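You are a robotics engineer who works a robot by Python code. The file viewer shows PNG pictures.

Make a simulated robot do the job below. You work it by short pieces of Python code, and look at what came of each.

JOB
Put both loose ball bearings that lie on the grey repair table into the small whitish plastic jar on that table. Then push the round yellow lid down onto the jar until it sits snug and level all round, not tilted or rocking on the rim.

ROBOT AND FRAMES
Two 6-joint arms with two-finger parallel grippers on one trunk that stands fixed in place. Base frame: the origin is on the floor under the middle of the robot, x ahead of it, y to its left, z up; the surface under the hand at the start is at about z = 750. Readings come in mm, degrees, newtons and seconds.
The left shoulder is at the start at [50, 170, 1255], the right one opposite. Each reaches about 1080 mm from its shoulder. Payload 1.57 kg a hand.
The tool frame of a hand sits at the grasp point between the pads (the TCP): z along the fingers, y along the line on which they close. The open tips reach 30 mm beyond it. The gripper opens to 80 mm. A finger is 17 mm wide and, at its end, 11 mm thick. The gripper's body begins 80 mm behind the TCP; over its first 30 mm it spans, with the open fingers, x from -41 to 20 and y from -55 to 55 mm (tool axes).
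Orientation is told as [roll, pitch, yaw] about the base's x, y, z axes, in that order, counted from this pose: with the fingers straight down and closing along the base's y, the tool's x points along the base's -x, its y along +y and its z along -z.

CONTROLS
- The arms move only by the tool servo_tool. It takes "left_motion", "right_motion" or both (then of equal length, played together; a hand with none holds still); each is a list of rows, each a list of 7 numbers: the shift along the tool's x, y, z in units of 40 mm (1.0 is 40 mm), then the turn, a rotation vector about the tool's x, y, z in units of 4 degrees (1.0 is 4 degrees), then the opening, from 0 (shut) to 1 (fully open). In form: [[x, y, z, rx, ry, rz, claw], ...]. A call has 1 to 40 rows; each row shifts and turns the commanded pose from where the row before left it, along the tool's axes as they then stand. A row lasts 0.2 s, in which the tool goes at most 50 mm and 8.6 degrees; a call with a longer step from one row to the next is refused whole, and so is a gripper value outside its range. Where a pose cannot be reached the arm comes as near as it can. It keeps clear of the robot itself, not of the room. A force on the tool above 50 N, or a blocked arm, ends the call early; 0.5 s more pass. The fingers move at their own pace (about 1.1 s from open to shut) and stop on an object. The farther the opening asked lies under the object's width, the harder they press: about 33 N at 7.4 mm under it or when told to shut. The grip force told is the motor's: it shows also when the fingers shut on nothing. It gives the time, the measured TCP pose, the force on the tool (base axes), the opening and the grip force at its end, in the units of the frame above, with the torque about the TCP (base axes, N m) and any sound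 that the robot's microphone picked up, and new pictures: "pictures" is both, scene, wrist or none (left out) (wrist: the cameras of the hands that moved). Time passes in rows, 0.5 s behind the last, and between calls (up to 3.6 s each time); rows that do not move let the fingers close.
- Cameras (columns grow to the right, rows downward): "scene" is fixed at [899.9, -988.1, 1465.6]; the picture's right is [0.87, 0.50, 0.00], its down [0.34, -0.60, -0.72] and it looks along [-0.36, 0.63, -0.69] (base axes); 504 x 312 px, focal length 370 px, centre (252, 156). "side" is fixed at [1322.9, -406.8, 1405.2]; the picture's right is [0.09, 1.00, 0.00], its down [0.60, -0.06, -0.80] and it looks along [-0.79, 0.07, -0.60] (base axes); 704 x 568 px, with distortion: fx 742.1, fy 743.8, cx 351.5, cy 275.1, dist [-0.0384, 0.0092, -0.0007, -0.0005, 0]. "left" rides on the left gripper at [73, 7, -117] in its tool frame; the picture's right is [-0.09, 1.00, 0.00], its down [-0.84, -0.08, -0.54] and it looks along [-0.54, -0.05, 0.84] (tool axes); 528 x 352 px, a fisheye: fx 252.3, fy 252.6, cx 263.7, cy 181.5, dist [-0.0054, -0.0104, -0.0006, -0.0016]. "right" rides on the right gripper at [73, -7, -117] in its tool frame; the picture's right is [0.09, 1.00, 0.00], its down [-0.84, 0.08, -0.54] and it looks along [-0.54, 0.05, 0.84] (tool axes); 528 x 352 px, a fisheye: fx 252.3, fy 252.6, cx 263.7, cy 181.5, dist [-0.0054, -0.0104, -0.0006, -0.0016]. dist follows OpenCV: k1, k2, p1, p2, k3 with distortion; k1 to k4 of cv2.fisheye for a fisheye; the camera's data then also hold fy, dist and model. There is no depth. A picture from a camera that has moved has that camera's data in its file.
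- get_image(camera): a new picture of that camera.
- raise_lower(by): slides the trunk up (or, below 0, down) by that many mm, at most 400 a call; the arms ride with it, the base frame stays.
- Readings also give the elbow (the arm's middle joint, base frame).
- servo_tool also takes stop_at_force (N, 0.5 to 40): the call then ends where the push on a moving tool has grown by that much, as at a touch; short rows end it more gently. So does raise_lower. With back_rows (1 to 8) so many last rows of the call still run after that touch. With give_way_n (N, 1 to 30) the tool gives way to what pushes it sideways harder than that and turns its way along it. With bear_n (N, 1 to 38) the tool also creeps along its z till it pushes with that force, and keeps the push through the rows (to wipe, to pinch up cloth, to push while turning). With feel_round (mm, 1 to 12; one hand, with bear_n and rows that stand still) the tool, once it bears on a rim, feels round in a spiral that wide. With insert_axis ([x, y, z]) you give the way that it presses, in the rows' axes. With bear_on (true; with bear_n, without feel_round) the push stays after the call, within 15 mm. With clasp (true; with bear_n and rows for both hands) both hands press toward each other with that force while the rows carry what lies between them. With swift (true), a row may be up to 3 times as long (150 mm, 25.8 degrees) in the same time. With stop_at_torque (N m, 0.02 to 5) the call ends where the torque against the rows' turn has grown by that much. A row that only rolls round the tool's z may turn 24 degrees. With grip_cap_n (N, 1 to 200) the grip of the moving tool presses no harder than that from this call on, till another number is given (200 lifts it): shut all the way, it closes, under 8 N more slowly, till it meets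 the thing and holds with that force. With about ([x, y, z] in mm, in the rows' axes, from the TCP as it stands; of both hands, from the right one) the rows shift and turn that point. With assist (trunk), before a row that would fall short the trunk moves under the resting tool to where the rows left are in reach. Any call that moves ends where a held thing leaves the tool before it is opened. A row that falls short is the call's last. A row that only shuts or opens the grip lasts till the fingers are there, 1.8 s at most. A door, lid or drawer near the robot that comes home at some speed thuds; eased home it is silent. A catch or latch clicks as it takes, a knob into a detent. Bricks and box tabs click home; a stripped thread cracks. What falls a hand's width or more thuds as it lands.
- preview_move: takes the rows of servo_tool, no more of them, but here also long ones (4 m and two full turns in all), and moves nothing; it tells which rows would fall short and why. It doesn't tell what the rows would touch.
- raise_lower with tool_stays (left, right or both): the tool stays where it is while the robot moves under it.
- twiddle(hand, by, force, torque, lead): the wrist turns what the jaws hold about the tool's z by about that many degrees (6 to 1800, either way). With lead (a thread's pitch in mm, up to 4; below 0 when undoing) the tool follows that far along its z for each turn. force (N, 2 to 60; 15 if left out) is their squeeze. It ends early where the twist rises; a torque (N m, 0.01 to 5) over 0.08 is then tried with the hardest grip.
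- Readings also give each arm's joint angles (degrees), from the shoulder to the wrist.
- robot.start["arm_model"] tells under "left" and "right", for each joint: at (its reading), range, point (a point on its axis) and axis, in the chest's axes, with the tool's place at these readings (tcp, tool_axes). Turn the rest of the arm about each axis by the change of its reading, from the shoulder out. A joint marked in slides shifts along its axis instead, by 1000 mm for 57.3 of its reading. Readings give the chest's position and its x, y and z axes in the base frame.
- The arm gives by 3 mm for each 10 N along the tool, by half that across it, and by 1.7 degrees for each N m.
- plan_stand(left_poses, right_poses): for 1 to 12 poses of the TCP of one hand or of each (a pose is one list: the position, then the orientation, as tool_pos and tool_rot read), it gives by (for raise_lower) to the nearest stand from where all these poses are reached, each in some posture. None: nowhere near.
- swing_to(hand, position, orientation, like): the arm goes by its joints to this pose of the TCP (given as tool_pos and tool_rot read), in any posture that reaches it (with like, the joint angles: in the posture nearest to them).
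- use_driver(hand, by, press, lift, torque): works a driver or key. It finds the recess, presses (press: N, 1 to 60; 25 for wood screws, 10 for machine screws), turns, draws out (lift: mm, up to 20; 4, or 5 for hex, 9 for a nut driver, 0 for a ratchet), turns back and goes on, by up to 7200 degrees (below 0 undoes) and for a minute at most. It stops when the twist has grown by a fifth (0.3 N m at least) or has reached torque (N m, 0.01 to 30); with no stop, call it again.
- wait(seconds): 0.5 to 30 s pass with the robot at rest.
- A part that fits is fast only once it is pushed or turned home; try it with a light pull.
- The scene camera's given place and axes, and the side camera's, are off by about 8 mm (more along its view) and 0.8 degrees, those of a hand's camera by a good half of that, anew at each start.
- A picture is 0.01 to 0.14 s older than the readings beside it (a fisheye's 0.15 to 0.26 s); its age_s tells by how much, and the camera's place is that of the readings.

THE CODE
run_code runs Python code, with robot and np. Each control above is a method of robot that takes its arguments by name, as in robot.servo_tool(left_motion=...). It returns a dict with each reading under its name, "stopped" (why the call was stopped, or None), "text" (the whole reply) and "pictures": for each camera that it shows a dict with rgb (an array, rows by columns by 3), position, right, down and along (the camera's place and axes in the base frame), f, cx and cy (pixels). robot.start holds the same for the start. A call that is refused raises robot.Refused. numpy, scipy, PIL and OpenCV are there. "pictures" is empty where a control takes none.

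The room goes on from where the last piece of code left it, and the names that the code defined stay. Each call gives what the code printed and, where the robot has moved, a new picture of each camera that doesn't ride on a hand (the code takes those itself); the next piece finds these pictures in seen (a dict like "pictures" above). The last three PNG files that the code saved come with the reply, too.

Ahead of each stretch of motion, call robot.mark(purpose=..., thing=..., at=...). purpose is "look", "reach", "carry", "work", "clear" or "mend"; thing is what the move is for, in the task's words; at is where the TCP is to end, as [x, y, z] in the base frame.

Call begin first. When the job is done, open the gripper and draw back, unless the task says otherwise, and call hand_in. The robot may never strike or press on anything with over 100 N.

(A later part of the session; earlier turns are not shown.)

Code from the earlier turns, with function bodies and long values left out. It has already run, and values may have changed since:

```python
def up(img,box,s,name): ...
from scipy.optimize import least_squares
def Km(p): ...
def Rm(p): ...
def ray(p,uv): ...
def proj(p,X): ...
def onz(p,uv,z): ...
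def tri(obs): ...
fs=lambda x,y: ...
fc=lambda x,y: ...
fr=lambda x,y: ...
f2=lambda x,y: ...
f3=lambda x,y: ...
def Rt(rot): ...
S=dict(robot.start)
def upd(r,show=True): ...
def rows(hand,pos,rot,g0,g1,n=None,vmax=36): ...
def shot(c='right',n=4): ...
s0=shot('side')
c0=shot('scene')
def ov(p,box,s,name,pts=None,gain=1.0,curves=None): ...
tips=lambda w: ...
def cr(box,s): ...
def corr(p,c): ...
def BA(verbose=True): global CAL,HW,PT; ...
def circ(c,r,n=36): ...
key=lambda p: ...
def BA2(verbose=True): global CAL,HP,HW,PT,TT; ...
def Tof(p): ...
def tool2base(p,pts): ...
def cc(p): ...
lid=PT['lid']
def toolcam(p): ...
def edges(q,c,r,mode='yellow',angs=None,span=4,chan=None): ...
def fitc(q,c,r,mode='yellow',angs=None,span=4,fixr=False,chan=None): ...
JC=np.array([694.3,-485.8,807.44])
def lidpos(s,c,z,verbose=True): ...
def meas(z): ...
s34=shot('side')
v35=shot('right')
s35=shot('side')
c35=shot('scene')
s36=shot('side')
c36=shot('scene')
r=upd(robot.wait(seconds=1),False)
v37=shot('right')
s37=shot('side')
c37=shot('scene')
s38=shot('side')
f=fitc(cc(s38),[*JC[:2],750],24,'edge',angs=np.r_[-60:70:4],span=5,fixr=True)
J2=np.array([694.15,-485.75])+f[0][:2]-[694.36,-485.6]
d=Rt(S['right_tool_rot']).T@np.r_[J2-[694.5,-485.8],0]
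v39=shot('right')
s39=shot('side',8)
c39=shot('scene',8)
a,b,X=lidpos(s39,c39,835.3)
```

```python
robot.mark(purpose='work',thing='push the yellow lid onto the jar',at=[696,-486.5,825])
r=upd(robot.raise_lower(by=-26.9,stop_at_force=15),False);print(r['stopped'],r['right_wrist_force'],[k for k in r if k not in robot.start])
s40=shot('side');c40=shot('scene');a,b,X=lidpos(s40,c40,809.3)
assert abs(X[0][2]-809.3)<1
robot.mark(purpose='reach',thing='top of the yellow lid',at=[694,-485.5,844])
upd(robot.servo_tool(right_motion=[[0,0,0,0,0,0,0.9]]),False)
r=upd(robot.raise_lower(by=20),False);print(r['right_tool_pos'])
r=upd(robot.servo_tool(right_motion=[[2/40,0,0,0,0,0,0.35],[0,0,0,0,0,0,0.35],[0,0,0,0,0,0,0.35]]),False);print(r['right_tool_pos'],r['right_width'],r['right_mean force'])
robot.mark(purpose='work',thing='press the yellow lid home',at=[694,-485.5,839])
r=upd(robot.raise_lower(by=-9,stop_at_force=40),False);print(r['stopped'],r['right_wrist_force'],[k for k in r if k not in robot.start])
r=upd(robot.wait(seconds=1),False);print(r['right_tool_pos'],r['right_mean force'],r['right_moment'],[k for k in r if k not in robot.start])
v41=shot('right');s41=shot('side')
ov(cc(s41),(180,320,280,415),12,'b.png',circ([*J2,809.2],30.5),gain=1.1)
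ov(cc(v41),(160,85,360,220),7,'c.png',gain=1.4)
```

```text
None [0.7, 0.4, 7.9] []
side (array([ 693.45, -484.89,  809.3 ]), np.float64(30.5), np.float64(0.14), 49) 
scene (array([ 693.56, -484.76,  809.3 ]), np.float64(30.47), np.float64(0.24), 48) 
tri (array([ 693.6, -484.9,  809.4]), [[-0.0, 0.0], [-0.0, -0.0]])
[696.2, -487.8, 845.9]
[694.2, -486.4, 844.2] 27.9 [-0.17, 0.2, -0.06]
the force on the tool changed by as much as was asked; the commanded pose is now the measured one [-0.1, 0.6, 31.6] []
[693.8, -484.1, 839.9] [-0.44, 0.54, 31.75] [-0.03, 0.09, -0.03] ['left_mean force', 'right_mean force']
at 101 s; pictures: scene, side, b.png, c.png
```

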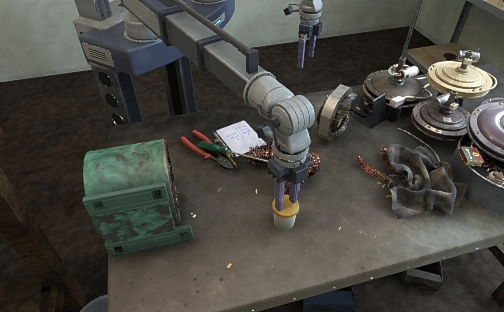

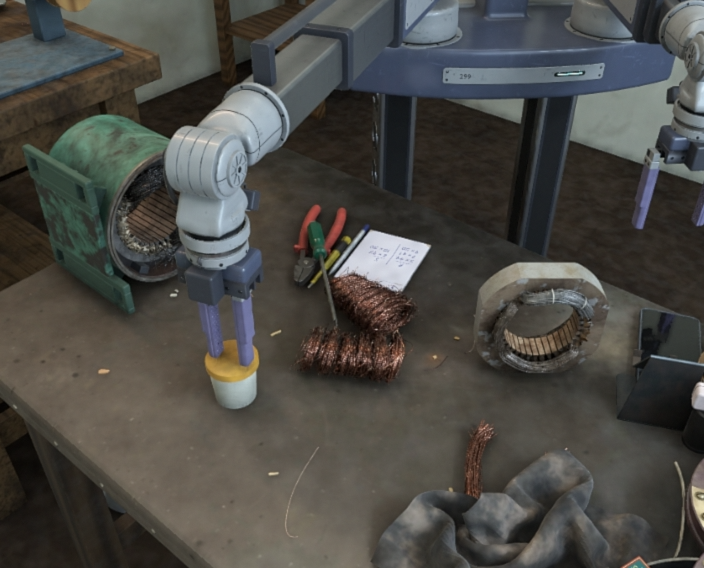

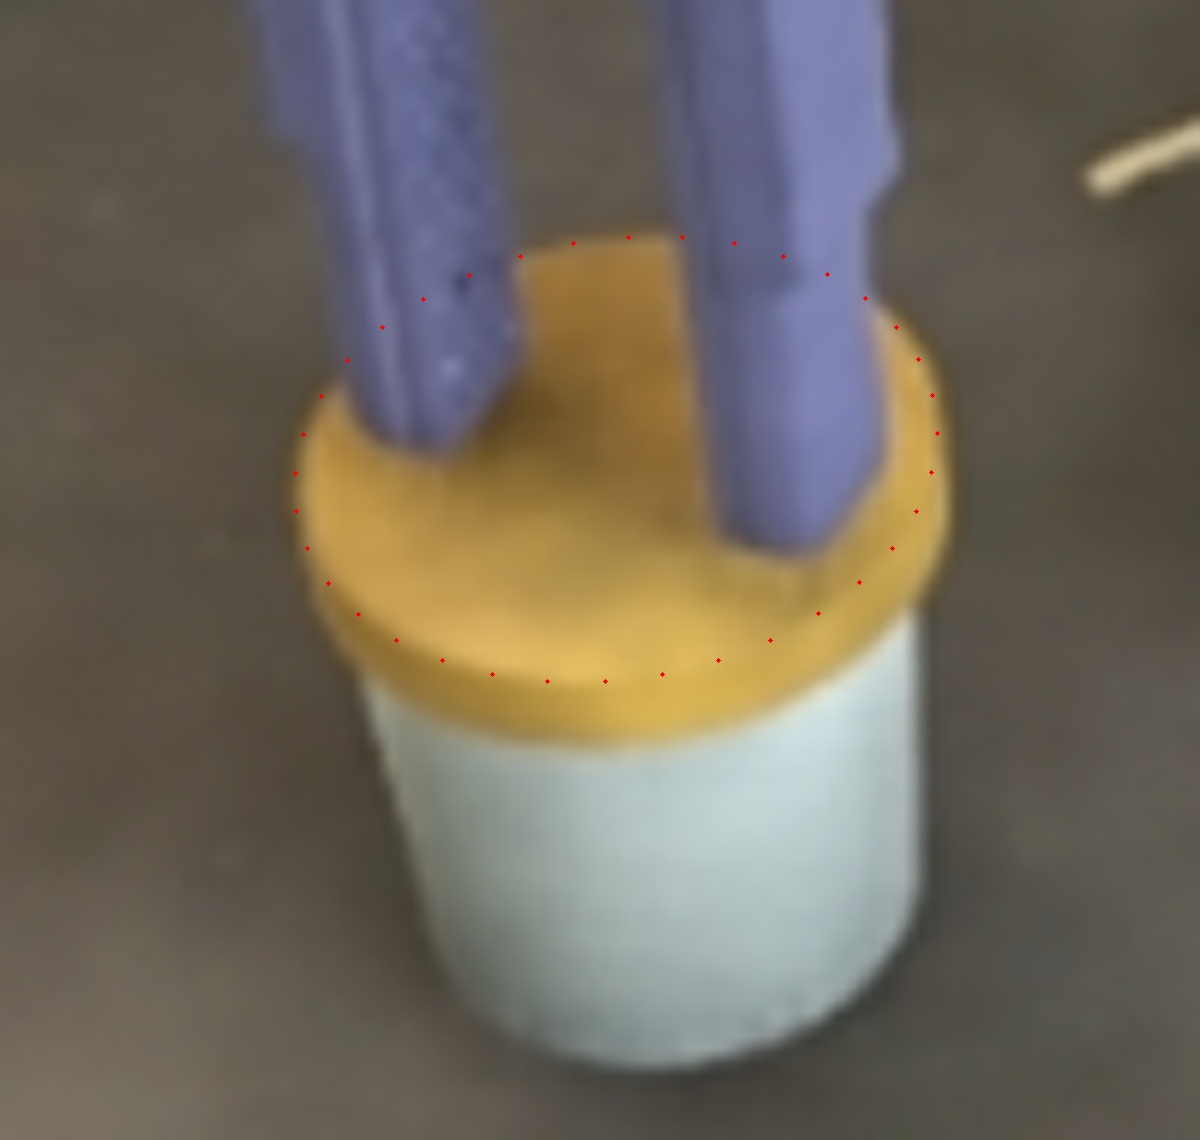

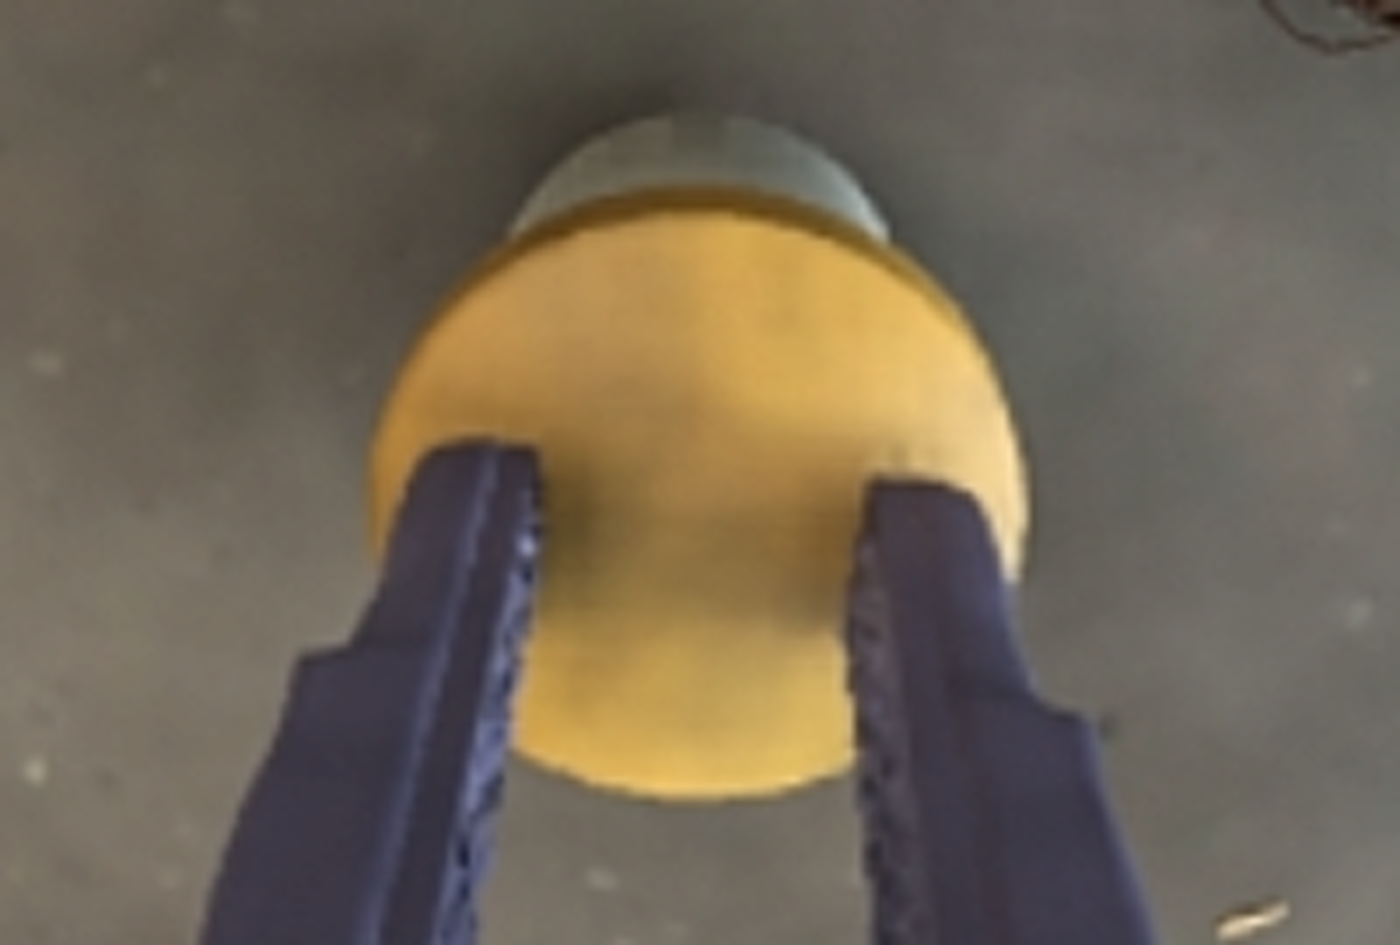

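```python
robot.mark(purpose='clear',thing='closed jar',at=[694,-485.5,960])
upd(robot.raise_lower(by=120),False)
upd(robot.servo_tool(right_motion=[[0,0,0,0,0,0,1]]))
v42=shot('right',8);s42=shot('side',8);c42=shot('scene',8)
def plane(views,c):
    E=[(cc(p),edges(cc(p),fitc(cc(p),c,30.55,span=2.5)[0],30.55,span=2)) for p in views]
    def res(x):
        n=np.array([x[3],x[4],1.]);n/=np.linalg.norm(n);o=[]
        for q,uv in E:
            d=ray(q,uv);X=q['position']+d*(((x[:3]-q['position'])@n)/(d@n))[:,None];o.append(np.linalg.norm(X-x[:3],axis=1)-x[5])
        return np.concatenate(o)
    s=least_squares(res,[*c,0,0,30.5],loss='cauchy',f_scale=.3,x_scale=[1,1,1,.02,.02,1]);return s.x[:3].round(2),np.degrees(s.x[3:5]).round(2),s.x[5].round(2)
print('on table',plane([s0,c0],lid));print('on jar',plane([s42,c42],[*J2,809.3]))
f=fitc(cc(s42),[*JC[:2],750],24,'edge',angs=np.r_[-60:70:4],span=5,fixr=True);print('jar axis',np.array([694.15,-485.75])+f[0][:2]-[694.36,-485.6])
ov(cc(s42),(180,320,280,415),10,'a.png',gain=1.1)
ov(cc(c42),(250,180,325,240),12,'b.png',gain=1.2)
ov(cc(v42),(0,0,528,352),2,'c.png',gain=1.2)
```

```text
time_s: 104.1
left_tool_pos: [475.1, 131.5, 957.5]
left_tool_rot: [0.2, 0.0, 0.0]
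right_tool_pos: [696.1, -485.5, 956.8]
right_tool_rot: [0.0, -0.3, -26.8]
right_wrist_force: [0.3, 0.4, 1.1]
right_mean force: [-0.02, -0.14, 0.28]
right_moment: [0.01, -0.01, 0.0]
right_width: 79.7
right_finger_force: 0.0
right_joint angles: [26.1, 0.0, 9.1, 9.1, 0.0, -89.7, 0.7]
right joints allow a turn about the tool's z of: [170.0, -170.0]
trunk travel left (down, up): [-684.0, 286.0]
chest position: [-0.2, -1.1, 1178.6]
on table (array([ 729.2 , -598.35,  759.07]), array([0.01, 0.11]), np.float64(30.48))
on jar (array([ 693.63, -485.02,  809.49]), array([-0.19,  0.05]), np.float64(30.61))
jar axis [ 693.34 -485.36]
at 104 s; pictures: scene, side, a.png, b.png, c.png
```

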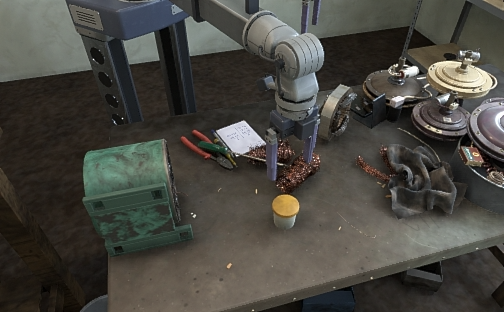

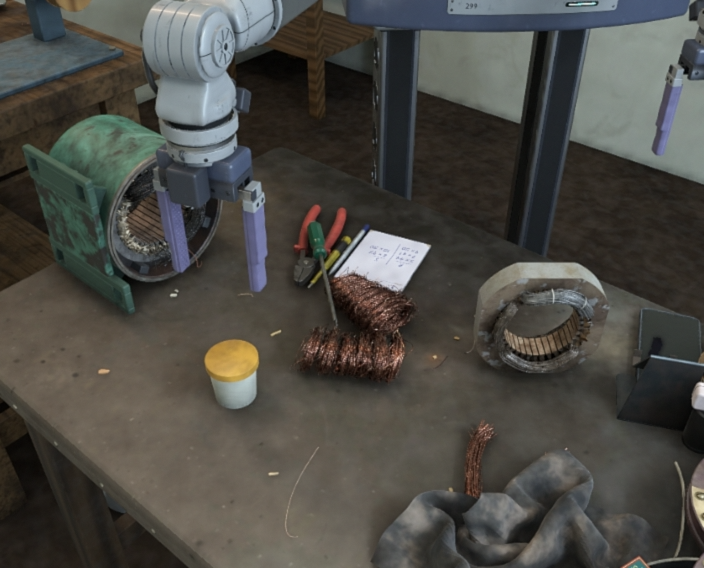

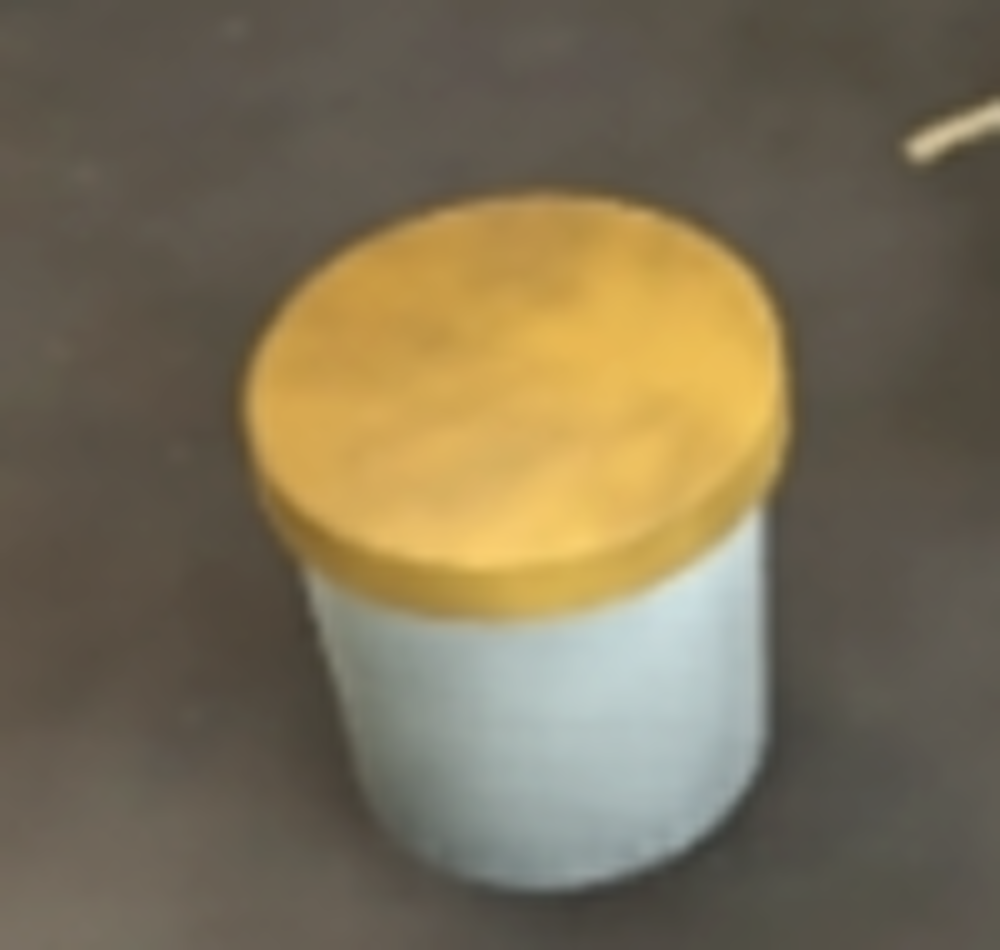

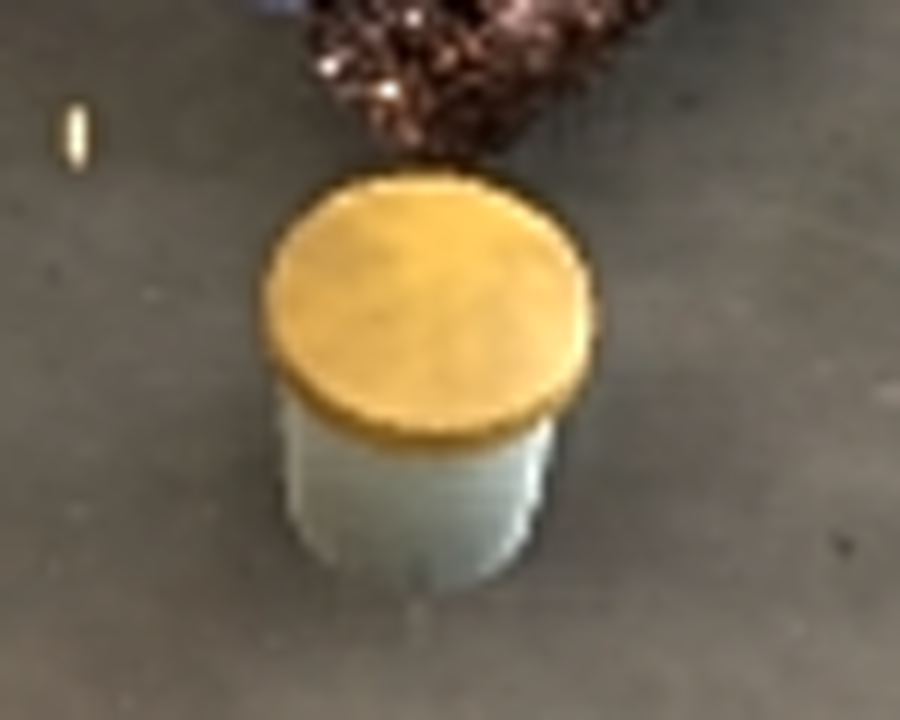

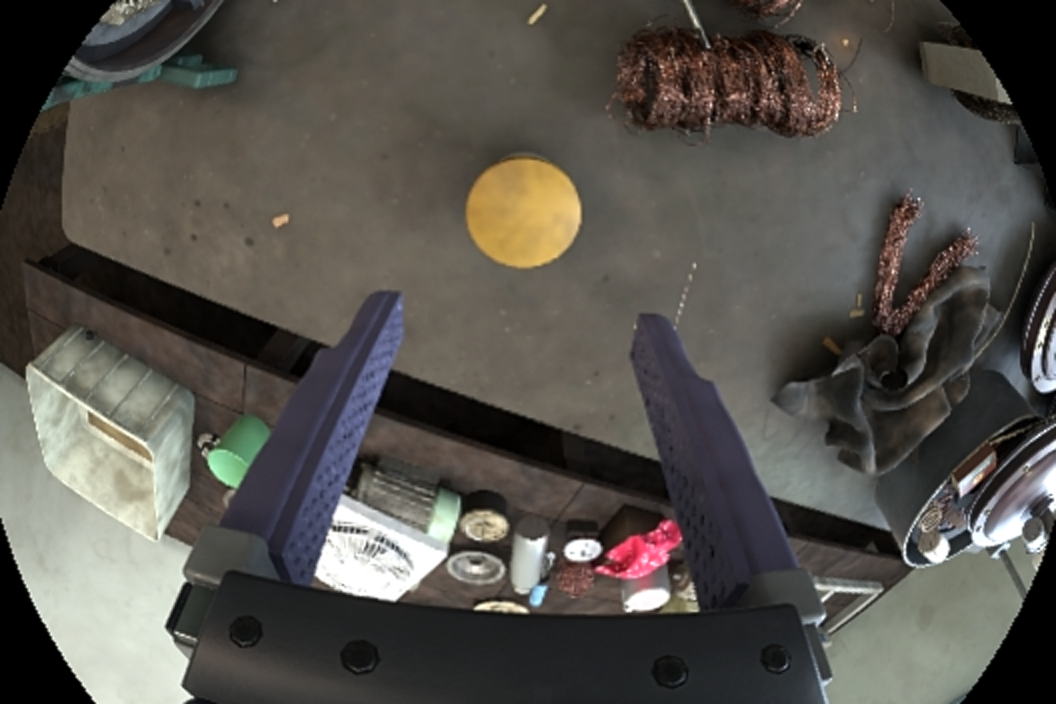

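Request:
hand_in()

```text
Handed in.
```

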